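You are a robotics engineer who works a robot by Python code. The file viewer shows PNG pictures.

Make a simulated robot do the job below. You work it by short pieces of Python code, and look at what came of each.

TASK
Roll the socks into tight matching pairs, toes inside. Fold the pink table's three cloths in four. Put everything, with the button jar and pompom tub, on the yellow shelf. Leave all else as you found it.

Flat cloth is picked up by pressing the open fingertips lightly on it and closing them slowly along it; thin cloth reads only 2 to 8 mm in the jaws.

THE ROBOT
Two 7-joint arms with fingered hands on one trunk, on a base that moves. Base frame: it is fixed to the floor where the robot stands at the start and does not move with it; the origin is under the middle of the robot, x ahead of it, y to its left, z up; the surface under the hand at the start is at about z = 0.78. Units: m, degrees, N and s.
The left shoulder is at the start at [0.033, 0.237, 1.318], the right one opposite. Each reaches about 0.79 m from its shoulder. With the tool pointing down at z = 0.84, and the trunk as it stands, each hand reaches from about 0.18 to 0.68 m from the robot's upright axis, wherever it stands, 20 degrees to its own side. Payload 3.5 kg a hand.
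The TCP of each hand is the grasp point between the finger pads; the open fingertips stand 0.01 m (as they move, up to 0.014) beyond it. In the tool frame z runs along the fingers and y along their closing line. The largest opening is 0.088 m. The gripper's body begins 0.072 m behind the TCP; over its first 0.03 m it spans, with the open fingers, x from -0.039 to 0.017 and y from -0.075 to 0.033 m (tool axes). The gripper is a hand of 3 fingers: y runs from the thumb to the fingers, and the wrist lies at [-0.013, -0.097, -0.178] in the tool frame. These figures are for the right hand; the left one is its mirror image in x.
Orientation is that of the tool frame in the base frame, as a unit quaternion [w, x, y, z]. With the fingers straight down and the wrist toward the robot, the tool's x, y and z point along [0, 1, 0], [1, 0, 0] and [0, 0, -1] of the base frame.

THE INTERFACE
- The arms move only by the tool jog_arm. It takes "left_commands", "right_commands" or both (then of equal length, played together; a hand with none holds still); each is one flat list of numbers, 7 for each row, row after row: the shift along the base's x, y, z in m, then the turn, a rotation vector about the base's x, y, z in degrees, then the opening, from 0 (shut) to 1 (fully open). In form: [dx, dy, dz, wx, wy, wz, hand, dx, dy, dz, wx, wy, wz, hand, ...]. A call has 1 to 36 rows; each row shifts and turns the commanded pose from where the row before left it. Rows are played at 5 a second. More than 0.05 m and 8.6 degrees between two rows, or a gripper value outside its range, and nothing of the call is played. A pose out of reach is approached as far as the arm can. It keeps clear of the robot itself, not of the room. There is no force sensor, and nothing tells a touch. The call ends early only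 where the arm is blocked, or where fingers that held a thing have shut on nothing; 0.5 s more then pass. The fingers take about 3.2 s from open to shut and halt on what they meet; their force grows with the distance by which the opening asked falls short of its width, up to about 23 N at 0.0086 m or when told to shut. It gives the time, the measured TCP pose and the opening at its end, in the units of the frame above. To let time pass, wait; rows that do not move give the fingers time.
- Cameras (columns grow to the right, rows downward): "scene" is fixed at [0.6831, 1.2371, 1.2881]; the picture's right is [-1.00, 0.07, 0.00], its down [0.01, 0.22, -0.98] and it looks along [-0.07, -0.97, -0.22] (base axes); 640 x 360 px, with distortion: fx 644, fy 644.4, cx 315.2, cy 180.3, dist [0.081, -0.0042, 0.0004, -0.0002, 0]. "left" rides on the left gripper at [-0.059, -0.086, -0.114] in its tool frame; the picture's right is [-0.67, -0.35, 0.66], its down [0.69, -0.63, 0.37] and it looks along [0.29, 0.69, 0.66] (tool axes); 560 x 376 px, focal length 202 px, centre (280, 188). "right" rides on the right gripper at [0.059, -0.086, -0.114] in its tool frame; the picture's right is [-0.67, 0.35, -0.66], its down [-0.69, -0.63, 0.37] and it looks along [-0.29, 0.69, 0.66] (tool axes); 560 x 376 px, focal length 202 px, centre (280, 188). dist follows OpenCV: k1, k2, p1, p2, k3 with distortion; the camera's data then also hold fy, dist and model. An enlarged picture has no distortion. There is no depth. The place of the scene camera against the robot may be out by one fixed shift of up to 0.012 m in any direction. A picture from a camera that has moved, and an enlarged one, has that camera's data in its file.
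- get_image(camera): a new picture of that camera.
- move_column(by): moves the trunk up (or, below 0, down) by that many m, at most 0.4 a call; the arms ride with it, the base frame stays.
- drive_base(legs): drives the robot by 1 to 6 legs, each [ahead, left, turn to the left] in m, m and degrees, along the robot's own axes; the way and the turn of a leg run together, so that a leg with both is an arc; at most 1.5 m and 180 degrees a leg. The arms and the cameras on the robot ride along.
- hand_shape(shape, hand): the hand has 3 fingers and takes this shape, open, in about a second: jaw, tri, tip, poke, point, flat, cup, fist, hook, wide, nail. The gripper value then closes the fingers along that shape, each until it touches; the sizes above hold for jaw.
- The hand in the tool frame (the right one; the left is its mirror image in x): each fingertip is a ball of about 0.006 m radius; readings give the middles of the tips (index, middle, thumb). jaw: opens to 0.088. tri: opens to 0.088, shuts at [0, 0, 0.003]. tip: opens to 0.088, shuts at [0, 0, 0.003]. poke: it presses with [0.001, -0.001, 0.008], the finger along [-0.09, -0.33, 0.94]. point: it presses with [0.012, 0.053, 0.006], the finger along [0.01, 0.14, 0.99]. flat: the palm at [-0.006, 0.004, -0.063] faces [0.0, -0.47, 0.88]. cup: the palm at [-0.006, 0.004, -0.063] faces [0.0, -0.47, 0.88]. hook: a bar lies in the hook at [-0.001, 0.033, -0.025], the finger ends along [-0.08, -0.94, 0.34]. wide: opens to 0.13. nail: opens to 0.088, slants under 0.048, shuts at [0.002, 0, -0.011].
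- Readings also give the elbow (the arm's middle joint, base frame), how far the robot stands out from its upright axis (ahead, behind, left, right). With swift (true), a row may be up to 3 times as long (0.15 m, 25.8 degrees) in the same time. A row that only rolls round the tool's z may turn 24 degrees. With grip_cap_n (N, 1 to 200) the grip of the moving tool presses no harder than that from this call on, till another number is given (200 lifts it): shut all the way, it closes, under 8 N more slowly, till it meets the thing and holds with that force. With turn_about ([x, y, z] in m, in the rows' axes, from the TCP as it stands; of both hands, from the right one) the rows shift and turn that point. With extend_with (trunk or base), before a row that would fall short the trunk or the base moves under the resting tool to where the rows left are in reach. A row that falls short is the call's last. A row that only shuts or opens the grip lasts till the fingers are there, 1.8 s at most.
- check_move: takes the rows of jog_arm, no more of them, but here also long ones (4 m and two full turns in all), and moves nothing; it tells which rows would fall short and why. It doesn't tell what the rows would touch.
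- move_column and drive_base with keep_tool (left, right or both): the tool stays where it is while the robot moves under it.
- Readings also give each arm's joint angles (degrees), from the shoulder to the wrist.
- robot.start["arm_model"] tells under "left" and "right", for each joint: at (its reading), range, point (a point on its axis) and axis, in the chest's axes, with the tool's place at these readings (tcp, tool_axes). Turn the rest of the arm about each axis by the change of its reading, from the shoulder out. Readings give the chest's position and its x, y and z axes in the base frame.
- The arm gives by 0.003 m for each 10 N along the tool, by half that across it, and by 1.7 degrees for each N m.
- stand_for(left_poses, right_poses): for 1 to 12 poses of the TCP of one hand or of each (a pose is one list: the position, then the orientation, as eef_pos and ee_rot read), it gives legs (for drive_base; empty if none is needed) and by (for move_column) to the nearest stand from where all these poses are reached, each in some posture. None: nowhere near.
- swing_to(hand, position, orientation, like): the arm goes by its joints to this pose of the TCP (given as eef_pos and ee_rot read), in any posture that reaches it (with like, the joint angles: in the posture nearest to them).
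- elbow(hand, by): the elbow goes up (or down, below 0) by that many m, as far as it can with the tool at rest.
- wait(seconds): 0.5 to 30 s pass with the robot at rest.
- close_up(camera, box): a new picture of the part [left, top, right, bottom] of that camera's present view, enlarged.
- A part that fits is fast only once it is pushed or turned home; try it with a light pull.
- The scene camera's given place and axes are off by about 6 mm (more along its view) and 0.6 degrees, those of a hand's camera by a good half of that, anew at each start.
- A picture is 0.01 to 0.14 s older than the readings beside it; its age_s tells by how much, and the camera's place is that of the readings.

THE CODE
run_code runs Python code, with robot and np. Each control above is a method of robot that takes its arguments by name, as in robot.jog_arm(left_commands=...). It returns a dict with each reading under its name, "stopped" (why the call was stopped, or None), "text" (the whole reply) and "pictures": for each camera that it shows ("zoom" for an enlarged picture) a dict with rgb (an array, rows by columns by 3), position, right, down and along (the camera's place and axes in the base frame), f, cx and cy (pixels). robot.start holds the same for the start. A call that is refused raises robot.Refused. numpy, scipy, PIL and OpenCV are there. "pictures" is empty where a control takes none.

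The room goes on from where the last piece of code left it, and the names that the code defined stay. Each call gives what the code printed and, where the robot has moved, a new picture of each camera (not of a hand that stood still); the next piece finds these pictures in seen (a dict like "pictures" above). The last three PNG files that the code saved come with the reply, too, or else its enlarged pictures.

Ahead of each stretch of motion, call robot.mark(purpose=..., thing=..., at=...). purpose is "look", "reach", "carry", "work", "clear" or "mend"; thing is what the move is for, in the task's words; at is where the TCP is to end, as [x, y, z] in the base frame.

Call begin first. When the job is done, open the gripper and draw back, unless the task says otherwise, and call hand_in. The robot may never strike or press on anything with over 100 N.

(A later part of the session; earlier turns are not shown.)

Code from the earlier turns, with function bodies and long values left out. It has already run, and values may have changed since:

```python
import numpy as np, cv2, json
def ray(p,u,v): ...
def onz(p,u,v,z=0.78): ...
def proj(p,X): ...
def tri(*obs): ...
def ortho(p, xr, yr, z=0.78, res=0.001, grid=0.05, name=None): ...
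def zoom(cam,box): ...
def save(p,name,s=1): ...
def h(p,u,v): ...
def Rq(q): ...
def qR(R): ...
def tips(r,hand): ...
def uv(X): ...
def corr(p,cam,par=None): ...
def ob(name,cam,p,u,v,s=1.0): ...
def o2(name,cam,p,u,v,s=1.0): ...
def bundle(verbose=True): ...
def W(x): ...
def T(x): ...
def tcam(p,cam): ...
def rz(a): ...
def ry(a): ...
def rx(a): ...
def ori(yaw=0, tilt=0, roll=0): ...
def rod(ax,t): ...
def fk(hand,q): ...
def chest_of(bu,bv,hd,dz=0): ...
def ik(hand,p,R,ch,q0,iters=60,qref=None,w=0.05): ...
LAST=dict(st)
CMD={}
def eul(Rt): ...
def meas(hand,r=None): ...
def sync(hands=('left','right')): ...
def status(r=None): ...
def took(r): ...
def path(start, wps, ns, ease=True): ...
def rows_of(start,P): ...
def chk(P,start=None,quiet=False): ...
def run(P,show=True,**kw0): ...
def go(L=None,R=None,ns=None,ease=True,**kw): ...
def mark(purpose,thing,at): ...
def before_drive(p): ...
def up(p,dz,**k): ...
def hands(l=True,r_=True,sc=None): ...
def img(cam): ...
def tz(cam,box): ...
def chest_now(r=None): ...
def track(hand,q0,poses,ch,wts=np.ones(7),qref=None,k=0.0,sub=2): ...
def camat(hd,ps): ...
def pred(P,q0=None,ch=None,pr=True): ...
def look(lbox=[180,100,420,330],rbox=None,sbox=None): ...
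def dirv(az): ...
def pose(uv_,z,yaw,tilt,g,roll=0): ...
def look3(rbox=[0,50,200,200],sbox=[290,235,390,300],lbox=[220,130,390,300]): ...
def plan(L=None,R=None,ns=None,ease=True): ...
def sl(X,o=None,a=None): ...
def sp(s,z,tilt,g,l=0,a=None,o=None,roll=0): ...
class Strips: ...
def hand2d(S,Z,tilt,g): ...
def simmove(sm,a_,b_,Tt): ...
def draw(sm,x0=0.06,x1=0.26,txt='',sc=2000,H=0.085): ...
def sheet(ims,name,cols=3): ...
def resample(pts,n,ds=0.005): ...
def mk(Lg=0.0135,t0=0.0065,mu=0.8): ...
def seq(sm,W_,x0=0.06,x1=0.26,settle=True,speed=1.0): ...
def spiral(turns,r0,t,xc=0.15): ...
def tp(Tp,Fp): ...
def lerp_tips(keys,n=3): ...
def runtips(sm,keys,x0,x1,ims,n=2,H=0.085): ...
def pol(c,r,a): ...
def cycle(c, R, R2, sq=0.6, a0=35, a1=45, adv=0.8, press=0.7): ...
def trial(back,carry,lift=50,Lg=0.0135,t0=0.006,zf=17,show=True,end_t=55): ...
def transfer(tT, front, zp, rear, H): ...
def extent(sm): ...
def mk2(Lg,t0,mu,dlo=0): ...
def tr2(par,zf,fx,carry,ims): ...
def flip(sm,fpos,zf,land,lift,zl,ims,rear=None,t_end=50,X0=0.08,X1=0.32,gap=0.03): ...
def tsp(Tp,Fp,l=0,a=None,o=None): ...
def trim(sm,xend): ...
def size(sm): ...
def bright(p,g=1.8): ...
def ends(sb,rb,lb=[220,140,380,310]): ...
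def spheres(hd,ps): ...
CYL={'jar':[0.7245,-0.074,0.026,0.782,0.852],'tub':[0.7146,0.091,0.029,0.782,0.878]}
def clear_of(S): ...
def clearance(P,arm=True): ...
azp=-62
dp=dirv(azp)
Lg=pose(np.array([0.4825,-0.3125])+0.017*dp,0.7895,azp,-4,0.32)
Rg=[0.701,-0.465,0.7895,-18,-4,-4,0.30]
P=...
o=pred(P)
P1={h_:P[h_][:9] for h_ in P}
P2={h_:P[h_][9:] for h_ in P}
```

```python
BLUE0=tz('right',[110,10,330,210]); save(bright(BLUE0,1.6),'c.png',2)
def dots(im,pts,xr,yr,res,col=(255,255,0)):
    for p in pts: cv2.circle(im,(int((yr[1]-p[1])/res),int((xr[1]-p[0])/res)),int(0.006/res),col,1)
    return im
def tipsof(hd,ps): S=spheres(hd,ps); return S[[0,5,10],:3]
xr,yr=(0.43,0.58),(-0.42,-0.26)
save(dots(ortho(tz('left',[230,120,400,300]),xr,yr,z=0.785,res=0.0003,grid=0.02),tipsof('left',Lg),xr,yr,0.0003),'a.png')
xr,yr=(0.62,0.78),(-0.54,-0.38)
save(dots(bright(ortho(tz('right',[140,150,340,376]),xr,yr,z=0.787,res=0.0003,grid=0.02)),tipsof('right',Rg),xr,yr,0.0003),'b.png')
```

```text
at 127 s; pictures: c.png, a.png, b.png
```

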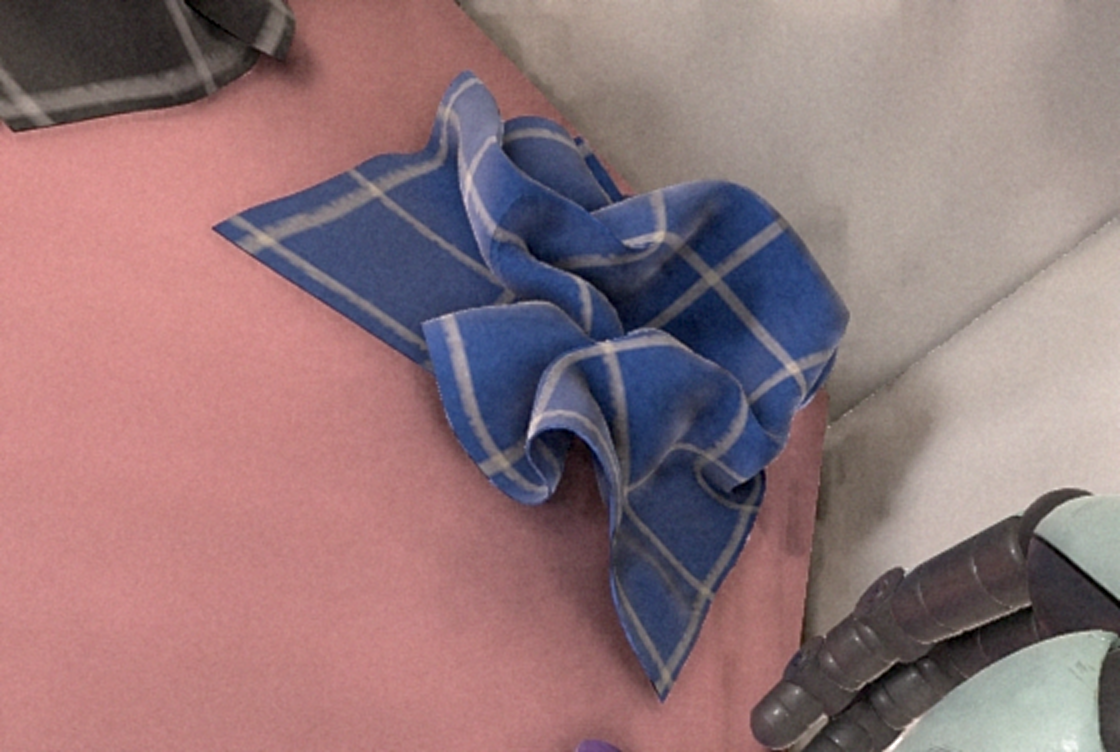

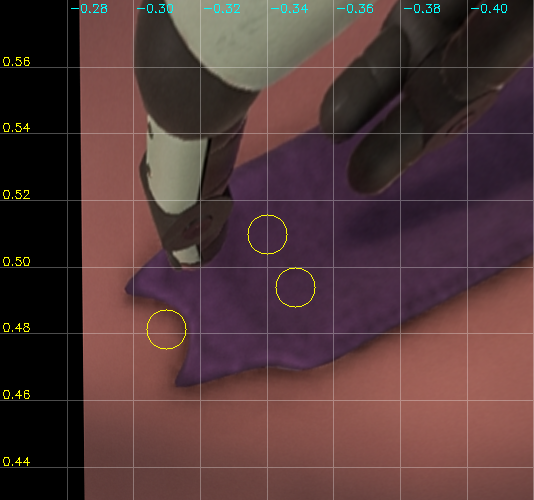

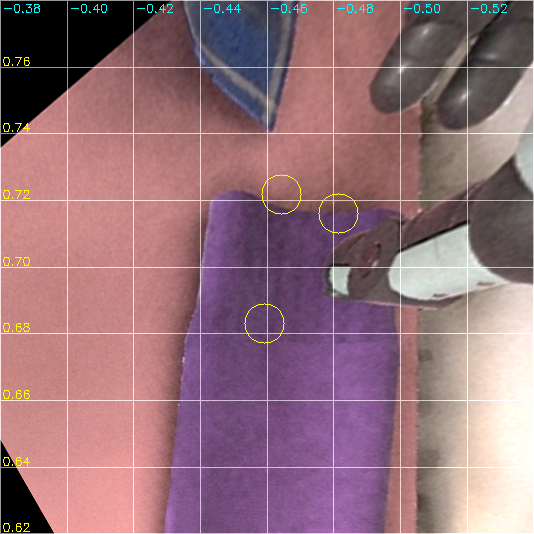

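```python
Lg[2]=0.790; Rg[2]=0.790
mark('reach','purple sock',Lg)
go([Lg],[Rg],[4],show=False,grip_cap_n=10)
Lc=up(Lg,-0.001,g=0,tilt=-10); Lc[:2]+=0.012*dp
Rc=up(Rg,-0.001,g=0,tilt=0); Rc[:2]-=0.010*dirv(-18)
r=go([Lc],[Rc],[6],ease=False,grip_cap_n=10); print(r['left_fingertips'],r['right_fingertips'])
mark('carry','purple sock',[0.497,-0.03,0.80])
P=plan([up(Lc,0.045,v=Lc[1]+0.02)],[up(Rc,0.045,v=Rc[1]+0.025,roll=-2,yaw=-16)],[4]); clearance(P); run(P)
hands(sc=[300,170,430,250])
```

```text
t 130.1 base [ 0.1385 -0.031 ] -10.1 chest [ 0.1398 -0.0317  1.1856] trunk [-0.261, 0.193]
  left [ 0.4967 -0.3384  0.7889] [-62.1 -10.   -0.1] err mm [ 0.5 -0.3 -0.1] gap 0.0111 elbow [0.463 0.049 1.05 ] q [72.2, -3.2, -90.1, 66.5, 35.5, -45.9, 75.3]
  right [ 0.6926 -0.4625  0.7891] [-17.9  -0.4  -4.1] err mm [ 1.1 -0.5  0.1] gap 0.013 elbow [ 0.311 -0.433  0.986] q [39.3, 32.1, -19.9, 66.4, 39.1, -68.3, 44.9]
[[-0.0045, 0.006, 0.0028], [0.0091, 0.0089, 0.0022], [-0.0016, -0.0048, 0.0002]] [[0.0049, 0.0081, 0.0022], [-0.0091, 0.0089, 0.0012], [0.0003, -0.0054, -0.0009]]
left clear {'table(body)': (0.042, 0)} ('elbow end', array([0.49, 0.07, 1.07]), 'q', array([ 75.,   4., -87.,  79.,  40., -54.,  78.]), 'ikerr', np.float64(0.0))
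right clear {'wallR': (0.031, 3), 'table(body)': (0.046, 0)} ('elbow end', array([ 0.31, -0.44,  0.99]), 'q', array([ 40.,  33., -18.,  75.,  45., -78.,  47.]), 'ikerr', np.float64(0.0))
t 131.4 base [ 0.1385 -0.031 ] -10.1 chest [ 0.141  -0.0326  1.1856] trunk [-0.261, 0.193]
  left [ 0.4975 -0.3187  0.8322] [-62.1 -10.    0. ] err mm [ 1.4 -0.6 -1.8] gap 0.0057 elbow [0.489 0.073 1.073] q [75.9, 3.9, -88.2, 80.0, 39.8, -53.9, 79.1]
  right [ 0.6921 -0.4378  0.8318] [-16.   -0.2  -2.2] err mm [ 0.6 -0.9 -2.2] gap 0.0062 elbow [ 0.309 -0.437  0.987] q [39.1, 32.8, -17.8, 75.9, 44.6, -78.4, 47.9]
at 132 s; pictures: scene, right, left, a.png, b.png, c.png
```

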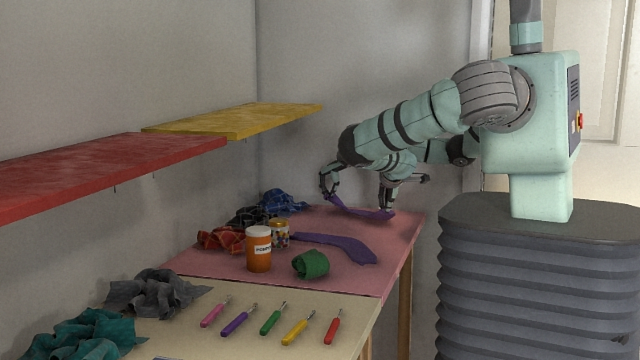

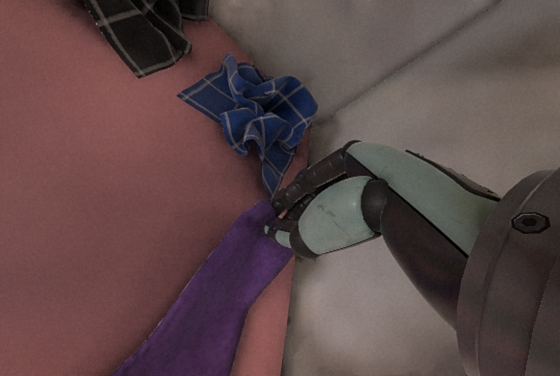

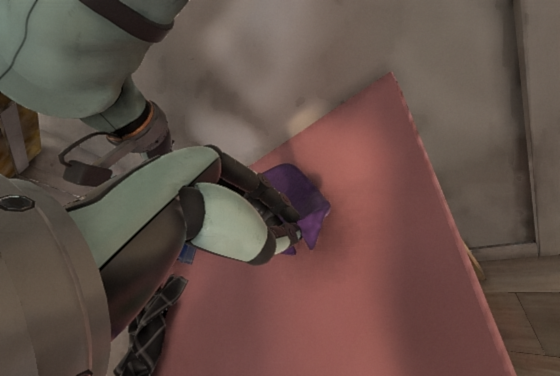

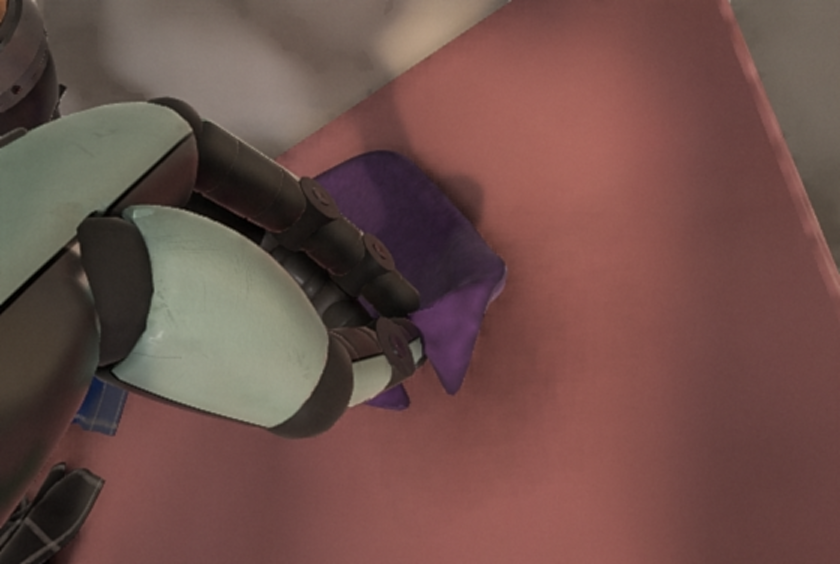

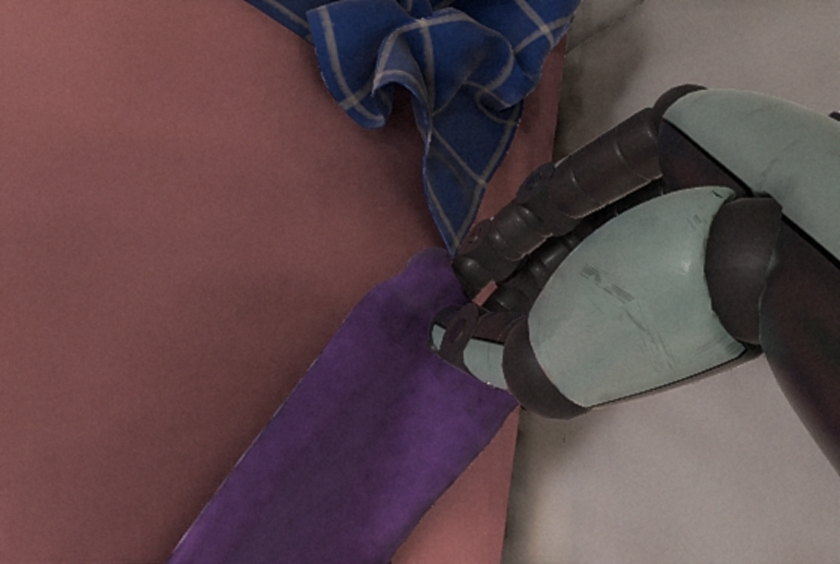

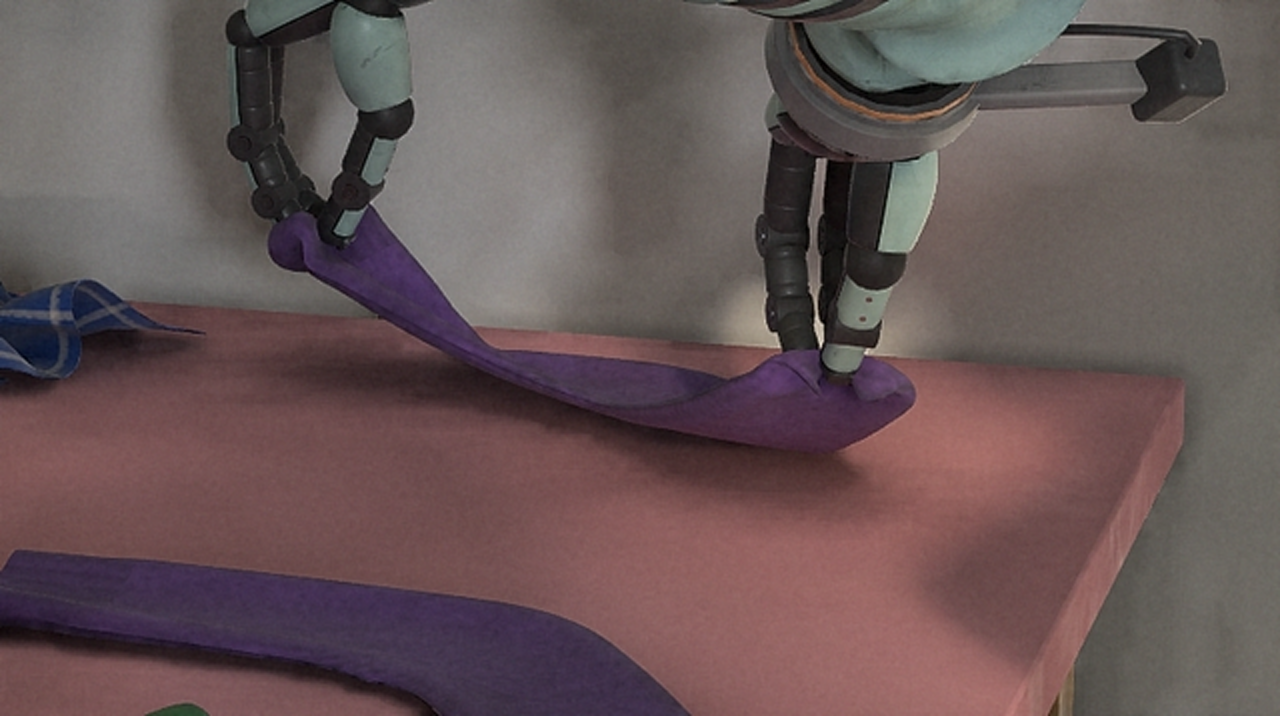

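```python
Lt=[0.494,-0.033,0.800,-60,-10,0,0]; Rt=[0.697,-0.150,0.800,-16,-4,0,0]
P=plan([up(Lt,0.09,v=-0.24),up(Lt,0.085,v=-0.115),up(Lt,0.058,v=-0.083),up(Lt,0.03,v=-0.057),Lt],
       [up(Rt,0.09,v=-0.355,u=0.688),up(Rt,0.085,v=-0.228,u=0.684),up(Rt,0.058,v=-0.196,u=0.683),up(Rt,0.03,v=-0.172,u=0.69),Rt],[4,5,3,3,4]); chk(P); clearance(P)
mark('carry','purple sock',Lt)
r=run(P)
save(zoom('scene',[270,200,400,290]),'a.png',2)
ortho(tz('left',[180,100,400,320]),(0.42,0.72),(-0.24,0.06),z=0.79,res=0.0004,grid=0.02,name='b.png')
ortho(tz('right',[60,150,360,376]),(0.5,0.76),(-0.24,0.0),z=0.79,res=0.0004,grid=0.02,name='c.png')
```

```text
left 19 rows, max step 0.0293 0.7
right 19 rows, max step 0.0303 1.5
every row is in reach
left clear {'table(body)': (0.044, 18)} ('elbow end', array([0.47, 0.34, 1.07]), 'q', array([ 56.,  53., -92., 124.,  15., -48.,  82.]), 'ikerr', np.float64(0.0))
right clear {'jar': (0.04, 18), 'wallR': (0.032, 0), 'table(body)': (0.047, 18)} ('elbow end', array([ 0.35, -0.29,  0.96]), 'q', array([ 45.,   6., -38.,  72.,  21., -86.,  81.]), 'ikerr', np.float64(0.0))
t 136.5 base [ 0.1385 -0.031 ] -10.1 chest [ 0.1412 -0.0301  1.1854] trunk [-0.261, 0.193]
  left [ 0.4952 -0.033   0.7985] [-60.2 -10.1  -0.1] err mm [ 1.2 -0.  -1.5] gap 0.0057 elbow [0.469 0.345 1.072] q [55.7, 53.1, -91.7, 123.7, 15.1, -48.1, 81.3]
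  right [ 0.6975 -0.1511  0.7989] [-16.1  -4.2  -0.2] err mm [ 0.5 -1.1 -1.1] gap 0.0062 elbow [ 0.359 -0.308  0.971] q [47.6, 9.5, -44.3, 72.8, 25.6, -86.9, 86.6]
at 136 s; pictures: scene, right, left, a.png, b.png, c.png
```

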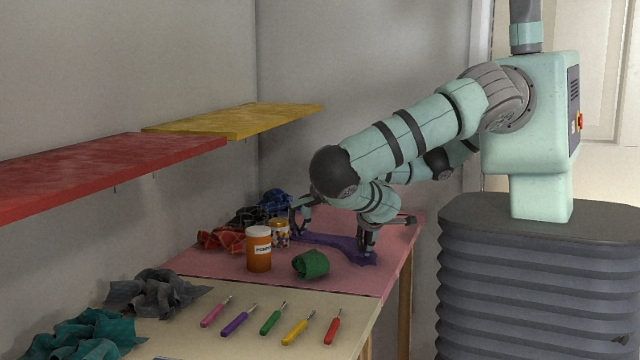

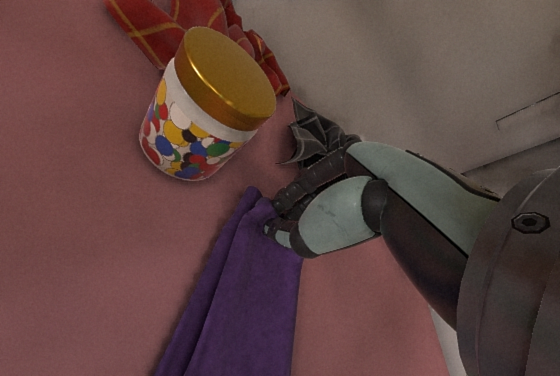

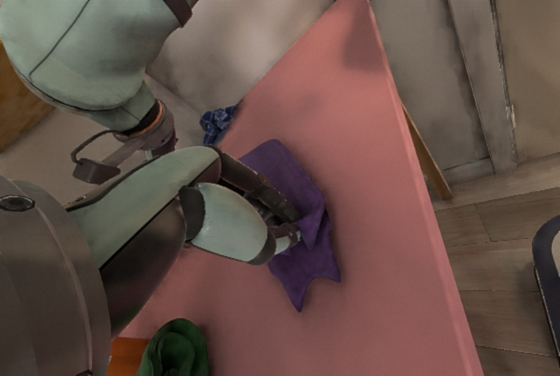

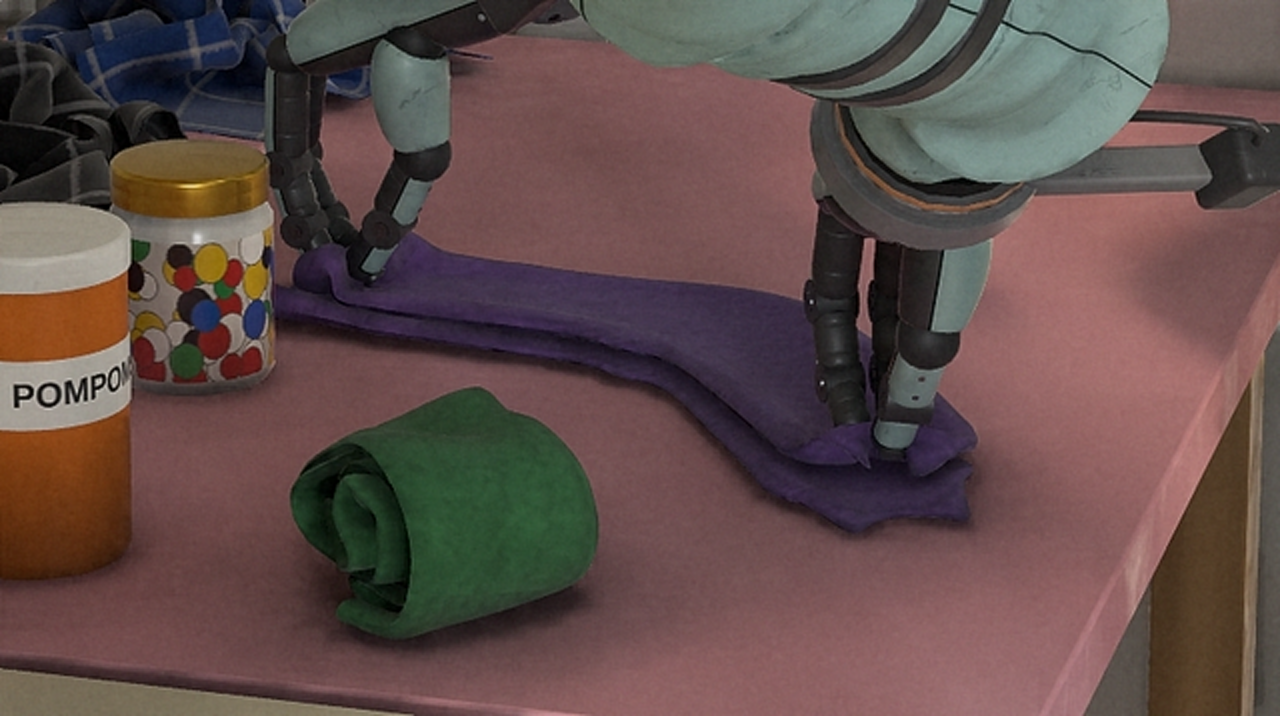

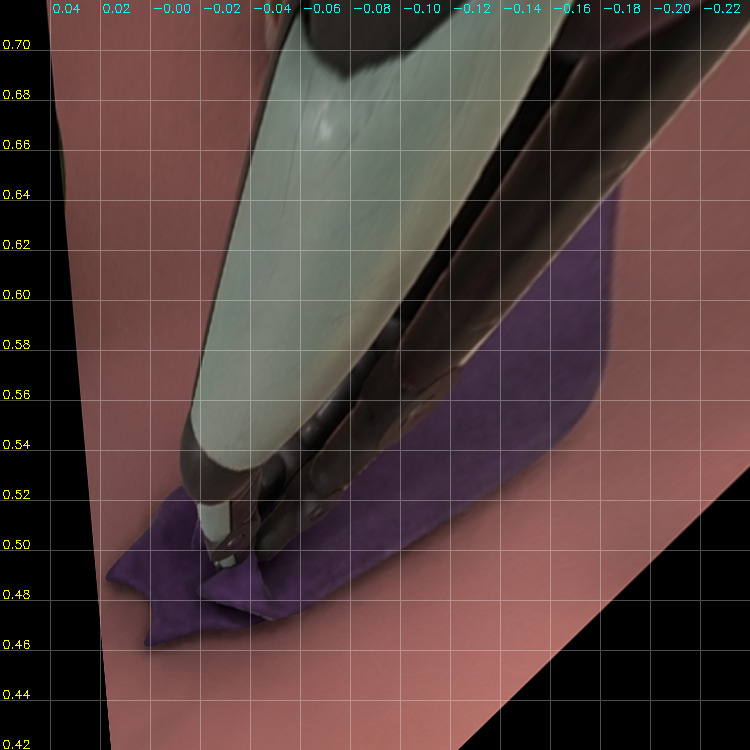

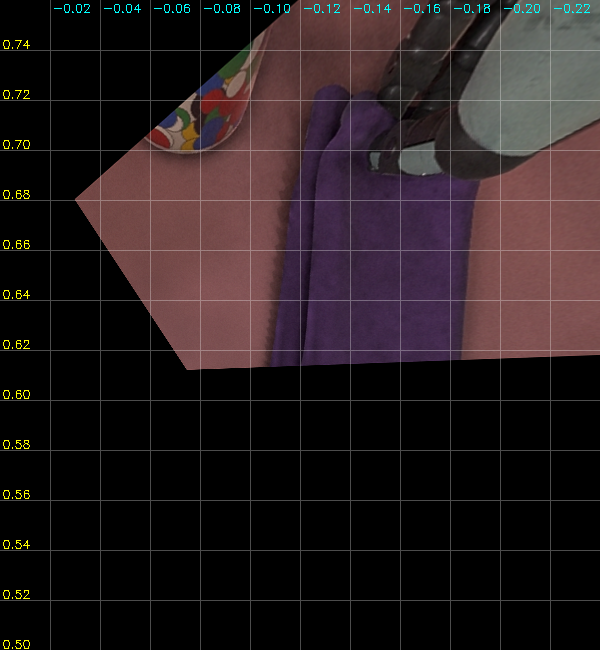

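```python
az=-61; o0=np.array([0.483,0.001])
Rw=[0.665,-0.34,0.885,5,-10,0,0.3]
P=plan([sp(30,22,-10,0,l=0),sp(30,17,-8,0,l=0),sp(19,16,-7,0.34),sp(17.5,9.5,-7,0.34),sp(17.5,9.5,-7,0.34)],
       [[0.697,-0.140,0.804,-14,-4,0,0],[0.698,-0.140,0.801,-14,-4,0,0],[0.711,-0.143,0.805,-14,-4,0,0.3],[0.70,-0.17,0.86,-10,-6,0,0.3],Rw],[2,1,5,3,6]); chk(P); clearance(P)
mark('reach','purple socks',sp(17.5,9.5,-7,0.34))
r=run(P,grip_cap_n=10)
save(bright(zoom('scene',[290,215,400,285]),1.5),'a.png',2); save(bright(zoom('left',[220,130,400,320]),1.5),'b.png',1.5)
```

```text
left 17 rows, max step 0.0051 2.0
right 17 rows, max step 0.0371 3.2
every row is in reach
left clear {'table(body)': (0.037, 16)} ('elbow end', array([0.47, 0.35, 1.08]), 'q', array([ 57.,  55., -94., 124.,  18., -47.,  79.]), 'ikerr', np.float64(0.0))
right clear {'jar': (0.029, 1), 'wallR': (-0.019, 16), 'table(body)': (0.048, 2)} ('elbow end', array([ 0.28, -0.49,  1.02]), 'q', array([ 38.,  47., -33.,  99.,  52., -66.,  48.]), 'ikerr', np.float64(0.0))
time_s: 140.2
left_eef_pos: [0.4576, -0.1853, 0.7939]
left_ee_rot: [0.061, 0.995, 0.074, 0.006]
left_finger_gap: 0.03
left_shape: jaw
left_fingertips: [[-0.0049, 0.0209, 0.0035], [0.0088, 0.0203, 0.0032], [-0.0004, -0.023, 0.0025]]
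left_joint angles: [57.5, 55.3, -93.7, 124.3, 18.5, -47.0, 78.7]
left_elbow: [0.564, 0.166, 1.084]
right_eef_pos: [0.5307, -0.5094, 0.8796]
right_ee_rot: [0.066, 0.812, 0.578, 0.045]
right_finger_gap: 0.027
right_shape: jaw
right_fingertips: [[0.0049, 0.0189, 0.0028], [-0.0097, 0.0195, 0.0032], [-0.0006, -0.0203, 0.0019]]
right_joint angles: [39.9, 38.0, -34.5, 98.7, 45.8, -75.9, 58.4]
right_elbow: [0.128, -0.53, 0.997]
left joints allow a turn about the tool's z of: [170.0, -120.0]
right joints allow a turn about the tool's z of: [120.0, -140.0]
trunk travel left (down, up): [-0.261, 0.193]
robot x, y, heading: [0.1191, -0.0771, -30.4]
stands out: [0.62, 0.26, 0.51, 0.46]
chest position: [0.1216, -0.0766, 1.185]
chest axes: [[0.8579, -0.5035, -0.1025], [0.506, 0.8625, -0.001], [0.0889, -0.051, 0.9947]]
stopped in row 17 (right hand): the arm was blocked; the commanded pose is now the measured one
STOPPED: stopped in row 17 (right hand): the arm was blocked; the commanded pose is now the measured one
t 140.2 base [ 0.1385 -0.031 ] -10.1 chest [ 0.1406 -0.0297  1.185 ] trunk [-0.261, 0.193]
  left [ 0.4935 -0.015   0.7939] [-61.2  -7.    0.2] err mm [ 2.  -0.7  2.4] gap 0.03 elbow [0.471 0.351 1.084] q [57.5, 55.3, -93.7, 124.3, 18.5, -47.0, 78.7]
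  right [ 0.6745 -0.2936  0.8796] [ 1.2 -9.2 -0.2] err mm [ 9.5 46.4 -5.4] gap 0.027 elbow [ 0.304 -0.453  0.997] q [39.9, 38.0, -34.5, 98.7, 45.8, -75.9, 58.4]
Traceback (most recent call last):
  File "code78", line 7, in <module>
    r=run(P,grip_cap_n=10)
  File "code10", line 69, in run
    sync(list(P)); raise RuntimeError('stopped: '+str(r['stopped']))
                   ^^^^^^^^^^^^^^^^^^^^^^^^^^^^^^^^^^^^^^^^^^^^^^^^^
RuntimeError: stopped: stopped in row 17 (right hand): the arm was blocked; the commanded pose is now the measured one
at 140 s; pictures: scene, right, left
```

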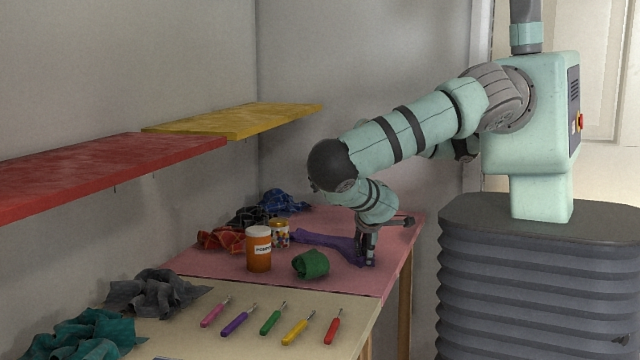

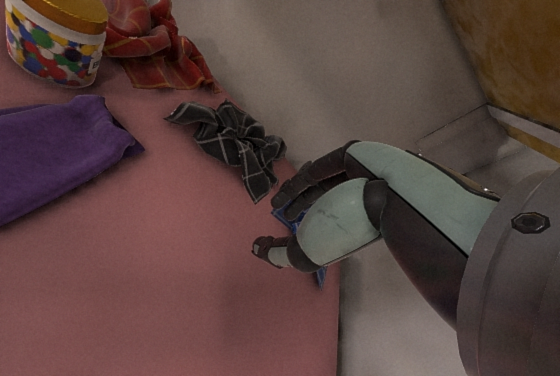

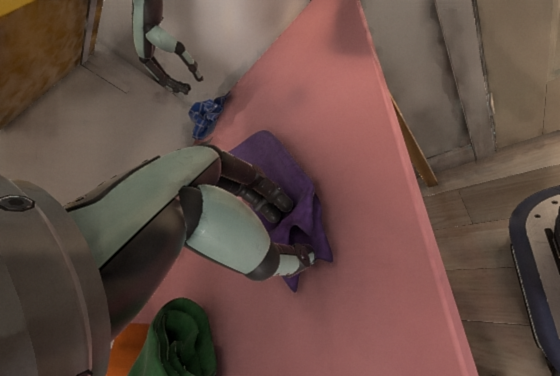

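```python
def clear_of(S):
    out={}
    for n,(cu,cv,r_,z0,z1) in CYL.items():
        dr=np.hypot(S[:,0]-cu,S[:,1]-cv)-r_; dz=np.maximum(S[:,2]-z1,z0-S[:,2])
        out[n]=(np.where((dr<0)&(dz<0),np.maximum(dr,dz),np.hypot(np.maximum(dr,0),np.maximum(dz,0)))-S[:,3]).min()
    def box(lo_,hi_,S=S): return (np.linalg.norm(np.maximum(np.maximum(np.array(lo_)-S[:,:3],S[:,:3]-np.array(hi_)),0),axis=1)-S[:,3]).min()
    out['shelf']=box([0.739,-0.49,1.083],[1,0.9,1.1005],S[S[:,3]>0.0105]); out['wallR']=min((S[:,1]+0.527-S[:,3]).min(),box([0.24,-1,0],[0.315,-0.513,2])); out['wallB']=(0.955-S[:,0]-S[:,3]).min()
    out['shelf(f)']=box([0.739,-0.49,1.083],[1,0.9,1.1005],S[S[:,3]<=0.0105])
    out['table(body)']=box([0.415,-0.51,0.7],[1,1,0.782],S[S[:,3]>0.0105])
    return out
LIM={'wallR':0.015,'wallB':0.012,'shelf':0.008,'shelf(f)':-0.004,'table(body)':0.004,'jar':0.008,'tub':0.008,'hand-hand':0.008}
def clearance(P,arm=True,pr=True,ignore=()):
    o=pred(P,pr=False) if arm else None; allS={}; bad=[]
    for hd in P:
        best={}; allS[hd]=[]
        for i,ps in enumerate(P[hd]):
            S=spheres(hd,ps)
            if arm:
                pts=o[hd][i][2]; S=np.vstack([S]+[[*(pts[3]+(pts[5]-pts[3])*f),0.06-0.008*(f>0)] for f in (0,0.25,0.5,0.75)])
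            allS[hd].append(S)
            for n,x in clear_of(S).items():
                if n not in best or x<best[n][0]: best[n]=(round(float(x),3),i)
        bad+=[(hd,n,x) for n,x in best.items() if x[0]<LIM[n] and n not in ignore]
        if pr: print(hd,'clear',{n:x for n,x in best.items() if x[0]<0.045},'elbow end',o[hd][-1][2][3].round(2),'q',o[hd][-1][0].round(),'ikerr',round(max(x[1] for x in o[hd]),3))
    n=len(next(iter(P.values())))
    A=allS.get('left') or [spheres('left',CMD['left'])]*n; B=allS.get('right') or [spheres('right',CMD['right'])]*n
    dmin=[(np.linalg.norm(a_[:,None,:3]-b_[None,:,:3],axis=2)-a_[:,None,3]-b_[None,:,3]).min() for a_,b_ in zip(A,B)]
    if pr and min(dmin)<0.045: print('hand-hand',round(min(dmin),3),int(np.argmin(dmin)))
    if min(dmin)<LIM['hand-hand'] and 'hand-hand' not in ignore: bad.append(('hand-hand',min(dmin)))
    return bad
_run=run
def run(P,show=True,ignore=(),**kw):
    bad=clearance(P,pr=False,ignore=ignore)
    if bad: clearance(P); raise RuntimeError('not run, too close: '+str(bad))
    t=chk(P,quiet=True)
    if 'every row is in reach' not in t and 'reach' not in ignore: raise RuntimeError('not run: '+t)
    return _run(P,show=show,**kw)
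CMD['left'][6]=0.34; CMD['right'][6]=0.3
mark('mend','purple socks',CMD['right'])
r=took(robot.elbow(hand='right',by=-0.05)); status()
save(bright(zoom('scene',[290,215,400,285]),1.5),'a.png',2); save(bright(zoom('left',[220,130,400,320]),1.5),'b.png',1.5)
```

```text
t 141.2 base [ 0.1385 -0.0311] -10.1 chest [ 0.1408 -0.0308  1.1846] trunk [-0.261, 0.193]
  left [ 0.4933 -0.0153  0.7937] [-61.1  -6.9   0.2] err mm [-0.1 -0.3 -0.2] gap 0.03 elbow [0.471 0.352 1.084] q [57.5, 55.4, -93.7, 124.4, 18.4, -47.0, 78.8]
  right [ 0.6744 -0.2943  0.879 ] [ 1.  -9.1 -0.1] err mm [-0.1 -0.7 -0.6] gap 0.027 elbow [ 0.292 -0.402  0.951] q [33.5, 24.9, -19.4, 98.3, 42.0, -82.9, 45.5]
at 141 s; pictures: scene, a.png, b.png
```

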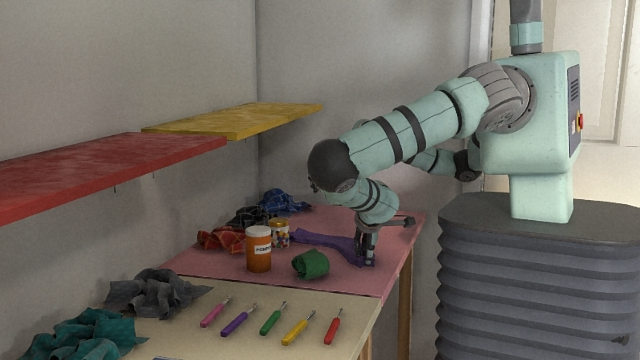

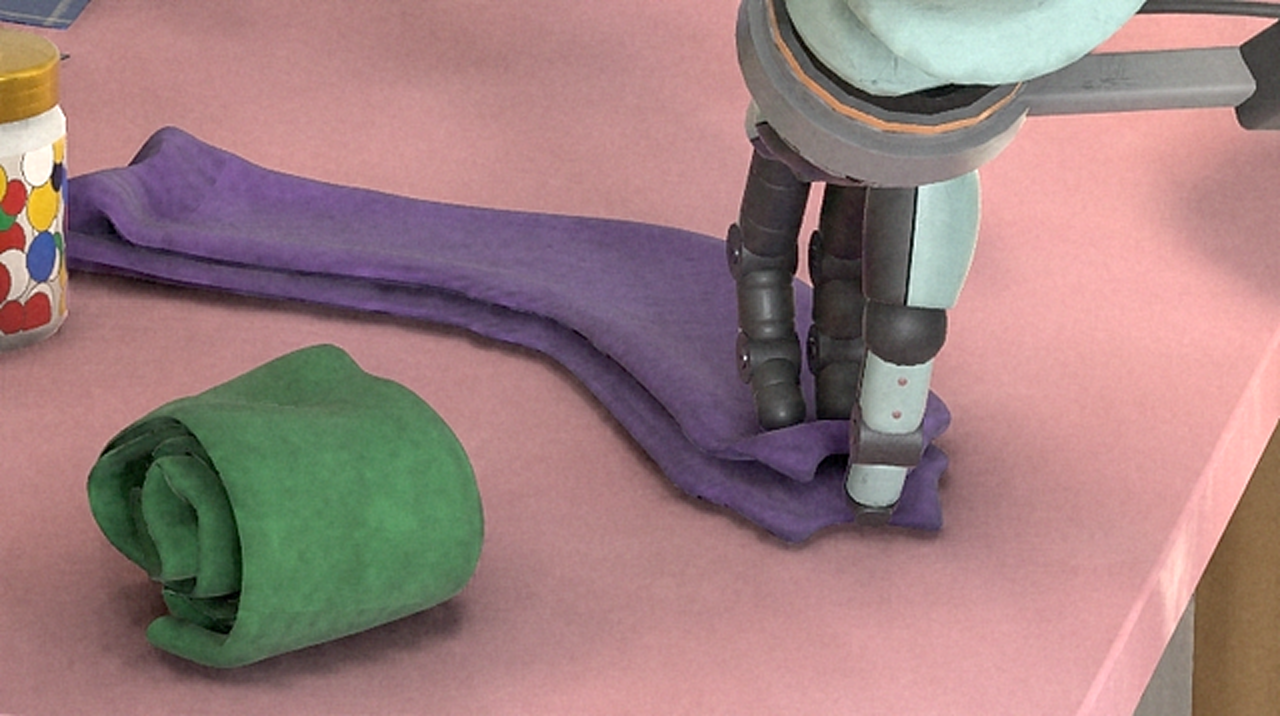

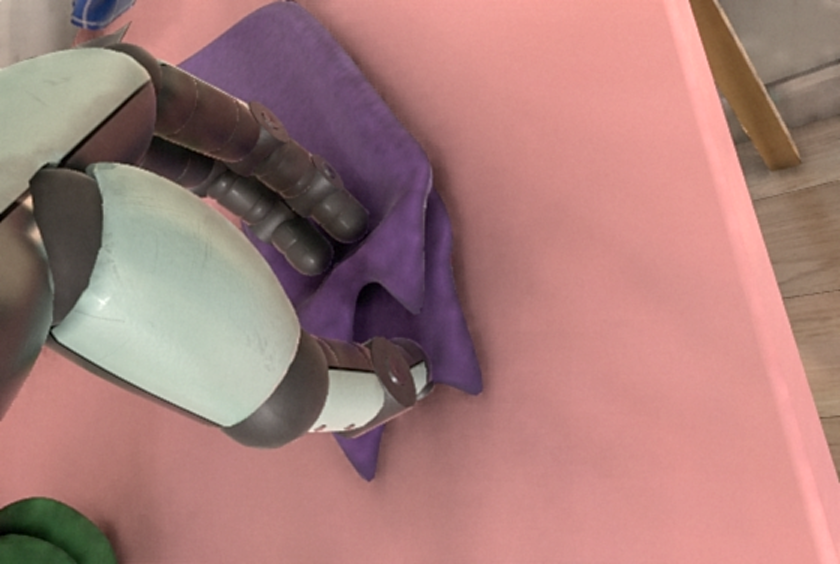

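```python
o0=np.array([0.4845,0.0005])
mark('work','purple socks',sp(112,25,42,0))
r=go([sp(18,9,-7,0.34),sp(33,7.5,-17,0)],None,[1,6],ease=False,grip_cap_n=10); print(r['left_fingertips'])
r=go([sp(38,32,-3,0),sp(58,47,10,0)],None,[3,3])
save(bright(zoom('scene',[290,215,400,285]),1.5),'a.png',1.5); save(bright(zoom('left',[220,130,400,320]),1.5),'b.png',1.5)
```

```text
t 143.0 base [ 0.1385 -0.031 ] -10.1 chest [ 0.1395 -0.0302  1.1848] trunk [-0.261, 0.193]
  left [ 0.4988 -0.0282  0.7931] [-61.  -16.7   0.2] err mm [-1.7  0.2  3.6] gap 0.0 elbow [0.443 0.367 1.052] q [47.4, 55.1, -86.9, 122.1, 1.5, -40.4, 80.9]
  right [ 0.6742 -0.2937  0.8798] [ 1.  -9.2 -0.1] err mm [-0.3 -0.1  0.2] gap 0.027 elbow [ 0.292 -0.401  0.951] q [33.6, 24.9, -19.5, 98.1, 41.9, -82.8, 45.6]
[[-0.0057, 0.0057, 0.0048], [0.0091, 0.0063, 0.0042], [0.0006, -0.0063, 0.0031]]
t 145.3 base [ 0.1385 -0.031 ] -10.1 chest [ 0.1411 -0.0313  1.1857] trunk [-0.261, 0.193]
  left [ 0.5118 -0.0504  0.8277] [-61.   10.    0.2] err mm [-0.9 -0.2 -1.3] gap 0.0 elbow [0.529 0.265 1.154] q [80.5, 44.6, -100.1, 117.9, 57.5, -55.6, 73.7]
  right [ 0.6748 -0.2945  0.8792] [ 1.  -9.2 -0.1] err mm [ 0.3 -0.8 -0.4] gap 0.027 elbow [ 0.292 -0.402  0.952] q [33.5, 24.9, -19.6, 98.2, 41.8, -82.7, 45.6]
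at 145 s; pictures: scene, left, a.png, b.png
```

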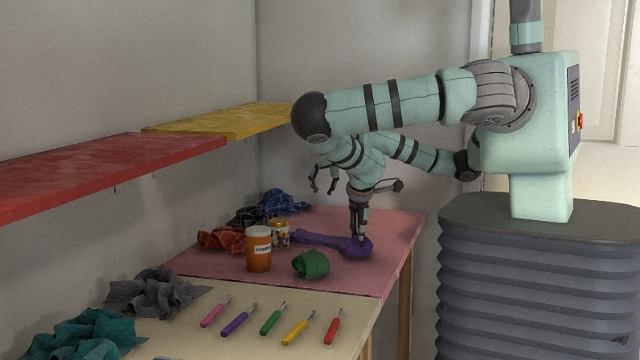

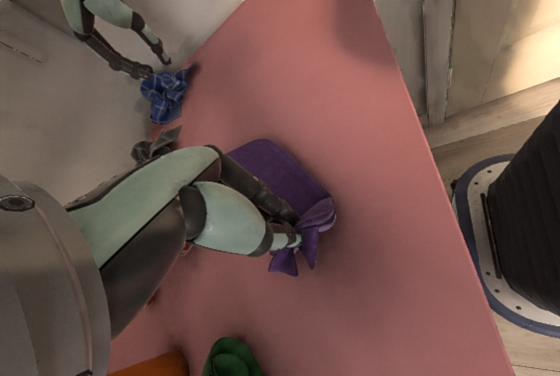

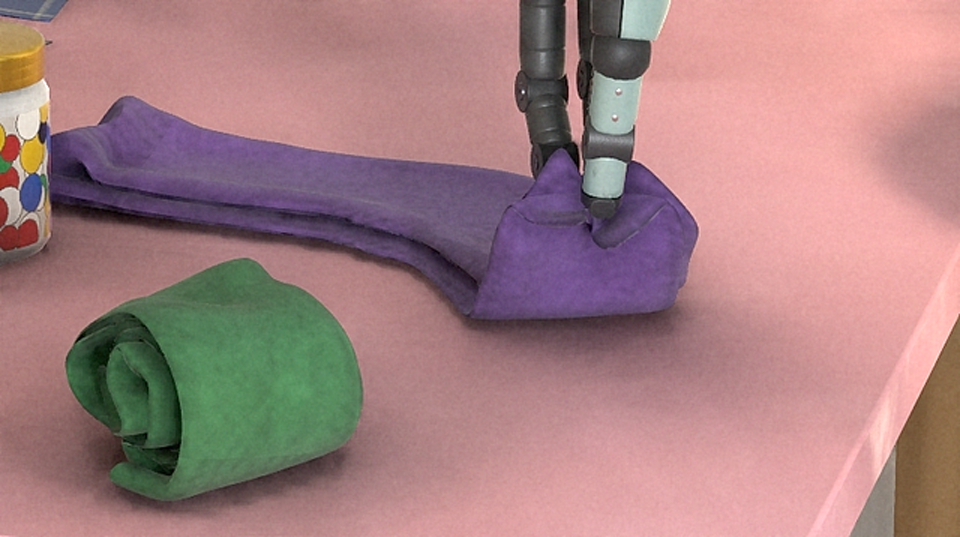

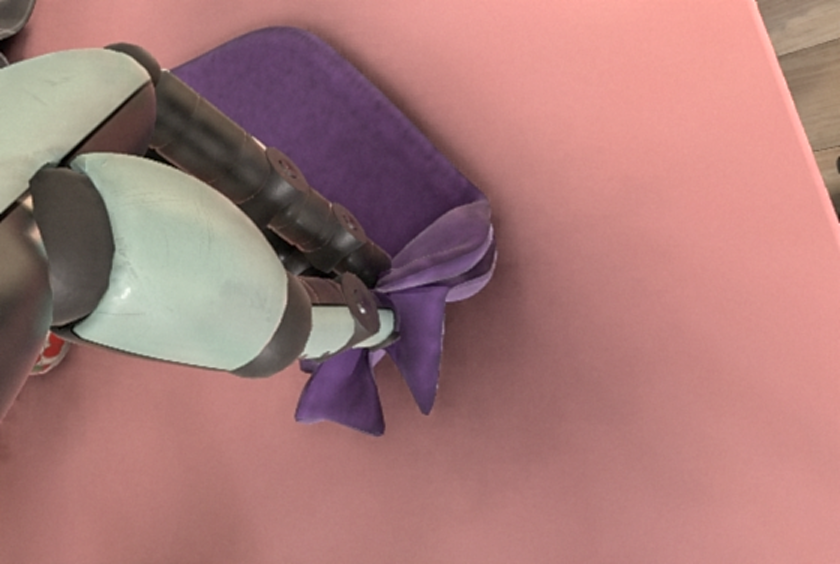

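```python
P=plan([sp(88,46,26,0),sp(114,28,42,0)],None,[3,3]); clearance(P); run(P)
save(bright(zoom('scene',[280,210,390,280]),1.5),'a.png',1.5); save(bright(zoom('left',[220,130,400,320]),1.5),'b.png',1.5)
```

```text
left clear {} elbow end [0.53 0.11 1.16] q [  91.   16. -105.   74.  117.  -73.   44.] ikerr 0.0
hand-hand 0.013 5
t 147.0 base [ 0.1385 -0.031 ] -10.1 chest [ 0.1412 -0.0318  1.1857] trunk [-0.261, 0.193]
  left [ 0.5393 -0.0994  0.8094] [-61.   42.3   0.2] err mm [-0.5 -0.2 -0.6] gap 0.0 elbow [0.527 0.109 1.157] q [90.5, 16.3, -104.0, 74.9, 115.9, -74.7, 45.4]
  right [ 0.6745 -0.2947  0.8793] [ 1.  -9.2 -0.1] err mm [ 0.1 -1.  -0.3] gap 0.027 elbow [ 0.292 -0.402  0.952] q [33.4, 24.9, -19.6, 98.3, 41.8, -82.8, 45.6]
at 147 s; pictures: scene, left, a.png, b.png
```

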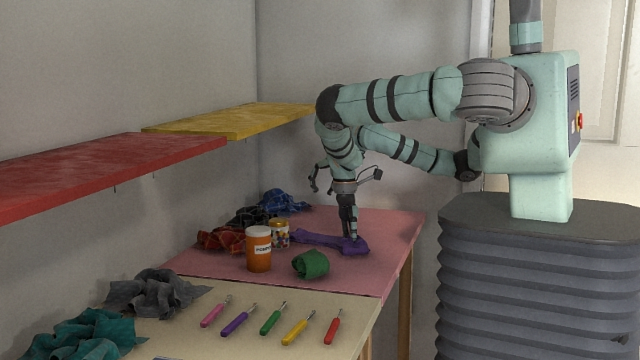

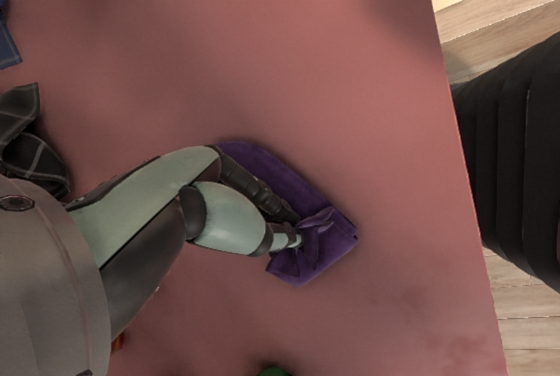

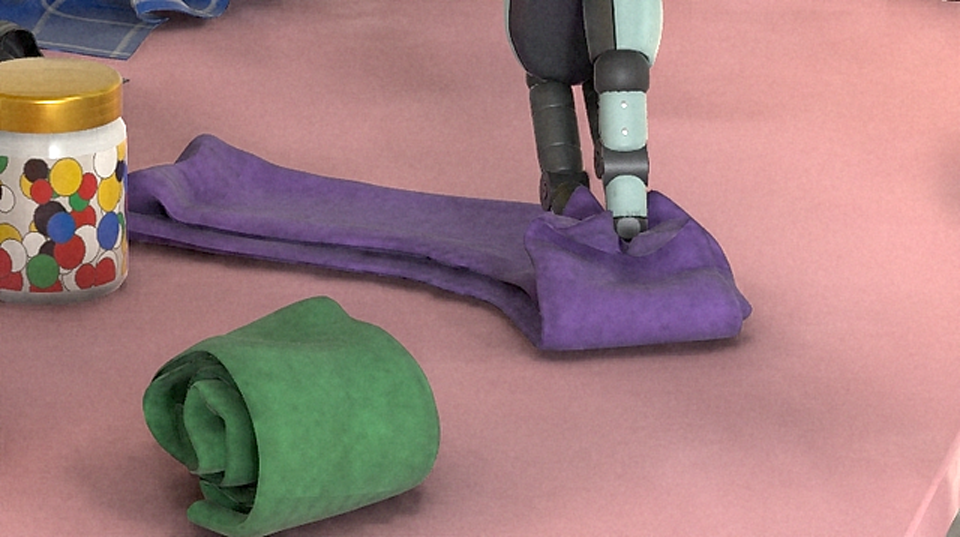

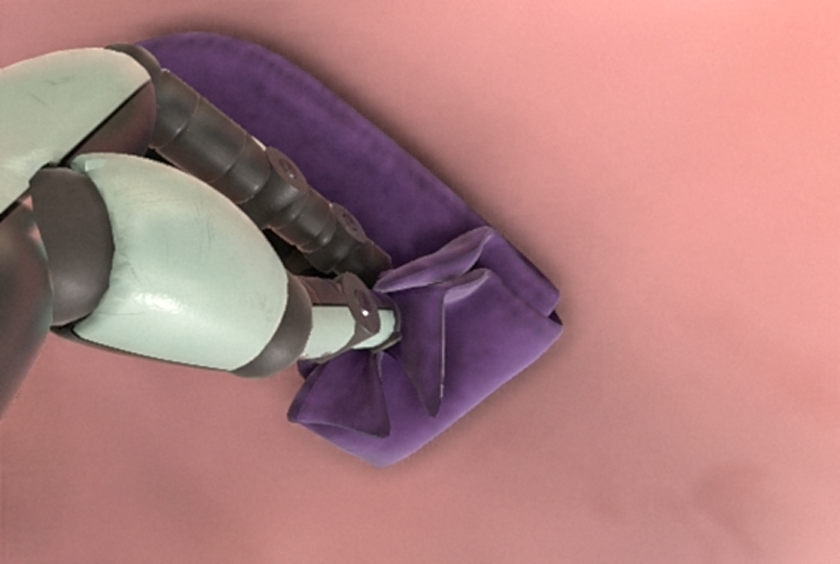

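```python
Rw=[0.71,-0.385,0.865,-12,-12,-4,0.3]
P=plan([sp(119,28,40,0.0),sp(124,28,37,0.14),sp(139,28,28,0.14)],[[0.683,-0.318,0.875,-2,-10,-1,0.3],[0.695,-0.348,0.87,-7,-11,-2,0.3],Rw],[2,2,3]); clearance(P)
mark('work','purple socks',sp(139,28,28,0.14))
run(P,grip_cap_n=10)
save(bright(zoom('scene',[280,210,390,280]),1.5),'a.png',1.5); L_=tz('left',[230,140,450,340]); save(bright(L_,1.5),'b.png',1.5)
save(bright(ortho(L_,(0.47,0.64),(-0.2,-0.01),z=0.797,res=0.0003,grid=0.02),1.5),'c.png')
```

```text
left clear {} elbow end [0.54 0.13 1.16] q [  90.   21. -103.   82.   99.  -61.   49.] ikerr 0.0
right clear {'wallR': (0.043, 6)} elbow end [ 0.3  -0.41  0.96] q [ 36.  27. -17.  85.  30. -75.  48.] ikerr 0.0
hand-hand 0.021 0
t 149.0 base [ 0.1385 -0.031 ] -10.1 chest [ 0.1413 -0.0321  1.1857] trunk [-0.261, 0.193]
  left [ 0.551  -0.1218  0.8089] [-61.1  28.2   0.1] err mm [-0.9 -0.7 -1.1] gap 0.0127 elbow [0.534 0.134 1.159] q [89.6, 21.2, -102.5, 83.2, 98.8, -61.0, 49.6]
  right [ 0.7096 -0.3864  0.8644] [-11.9 -12.1  -3.7] err mm [-0.4 -1.4 -0.6] gap 0.027 elbow [ 0.301 -0.41   0.963] q [35.6, 26.6, -16.0, 86.2, 30.4, -74.8, 48.2]
at 149 s; pictures: scene, right, left, a.png, b.png, c.png
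```

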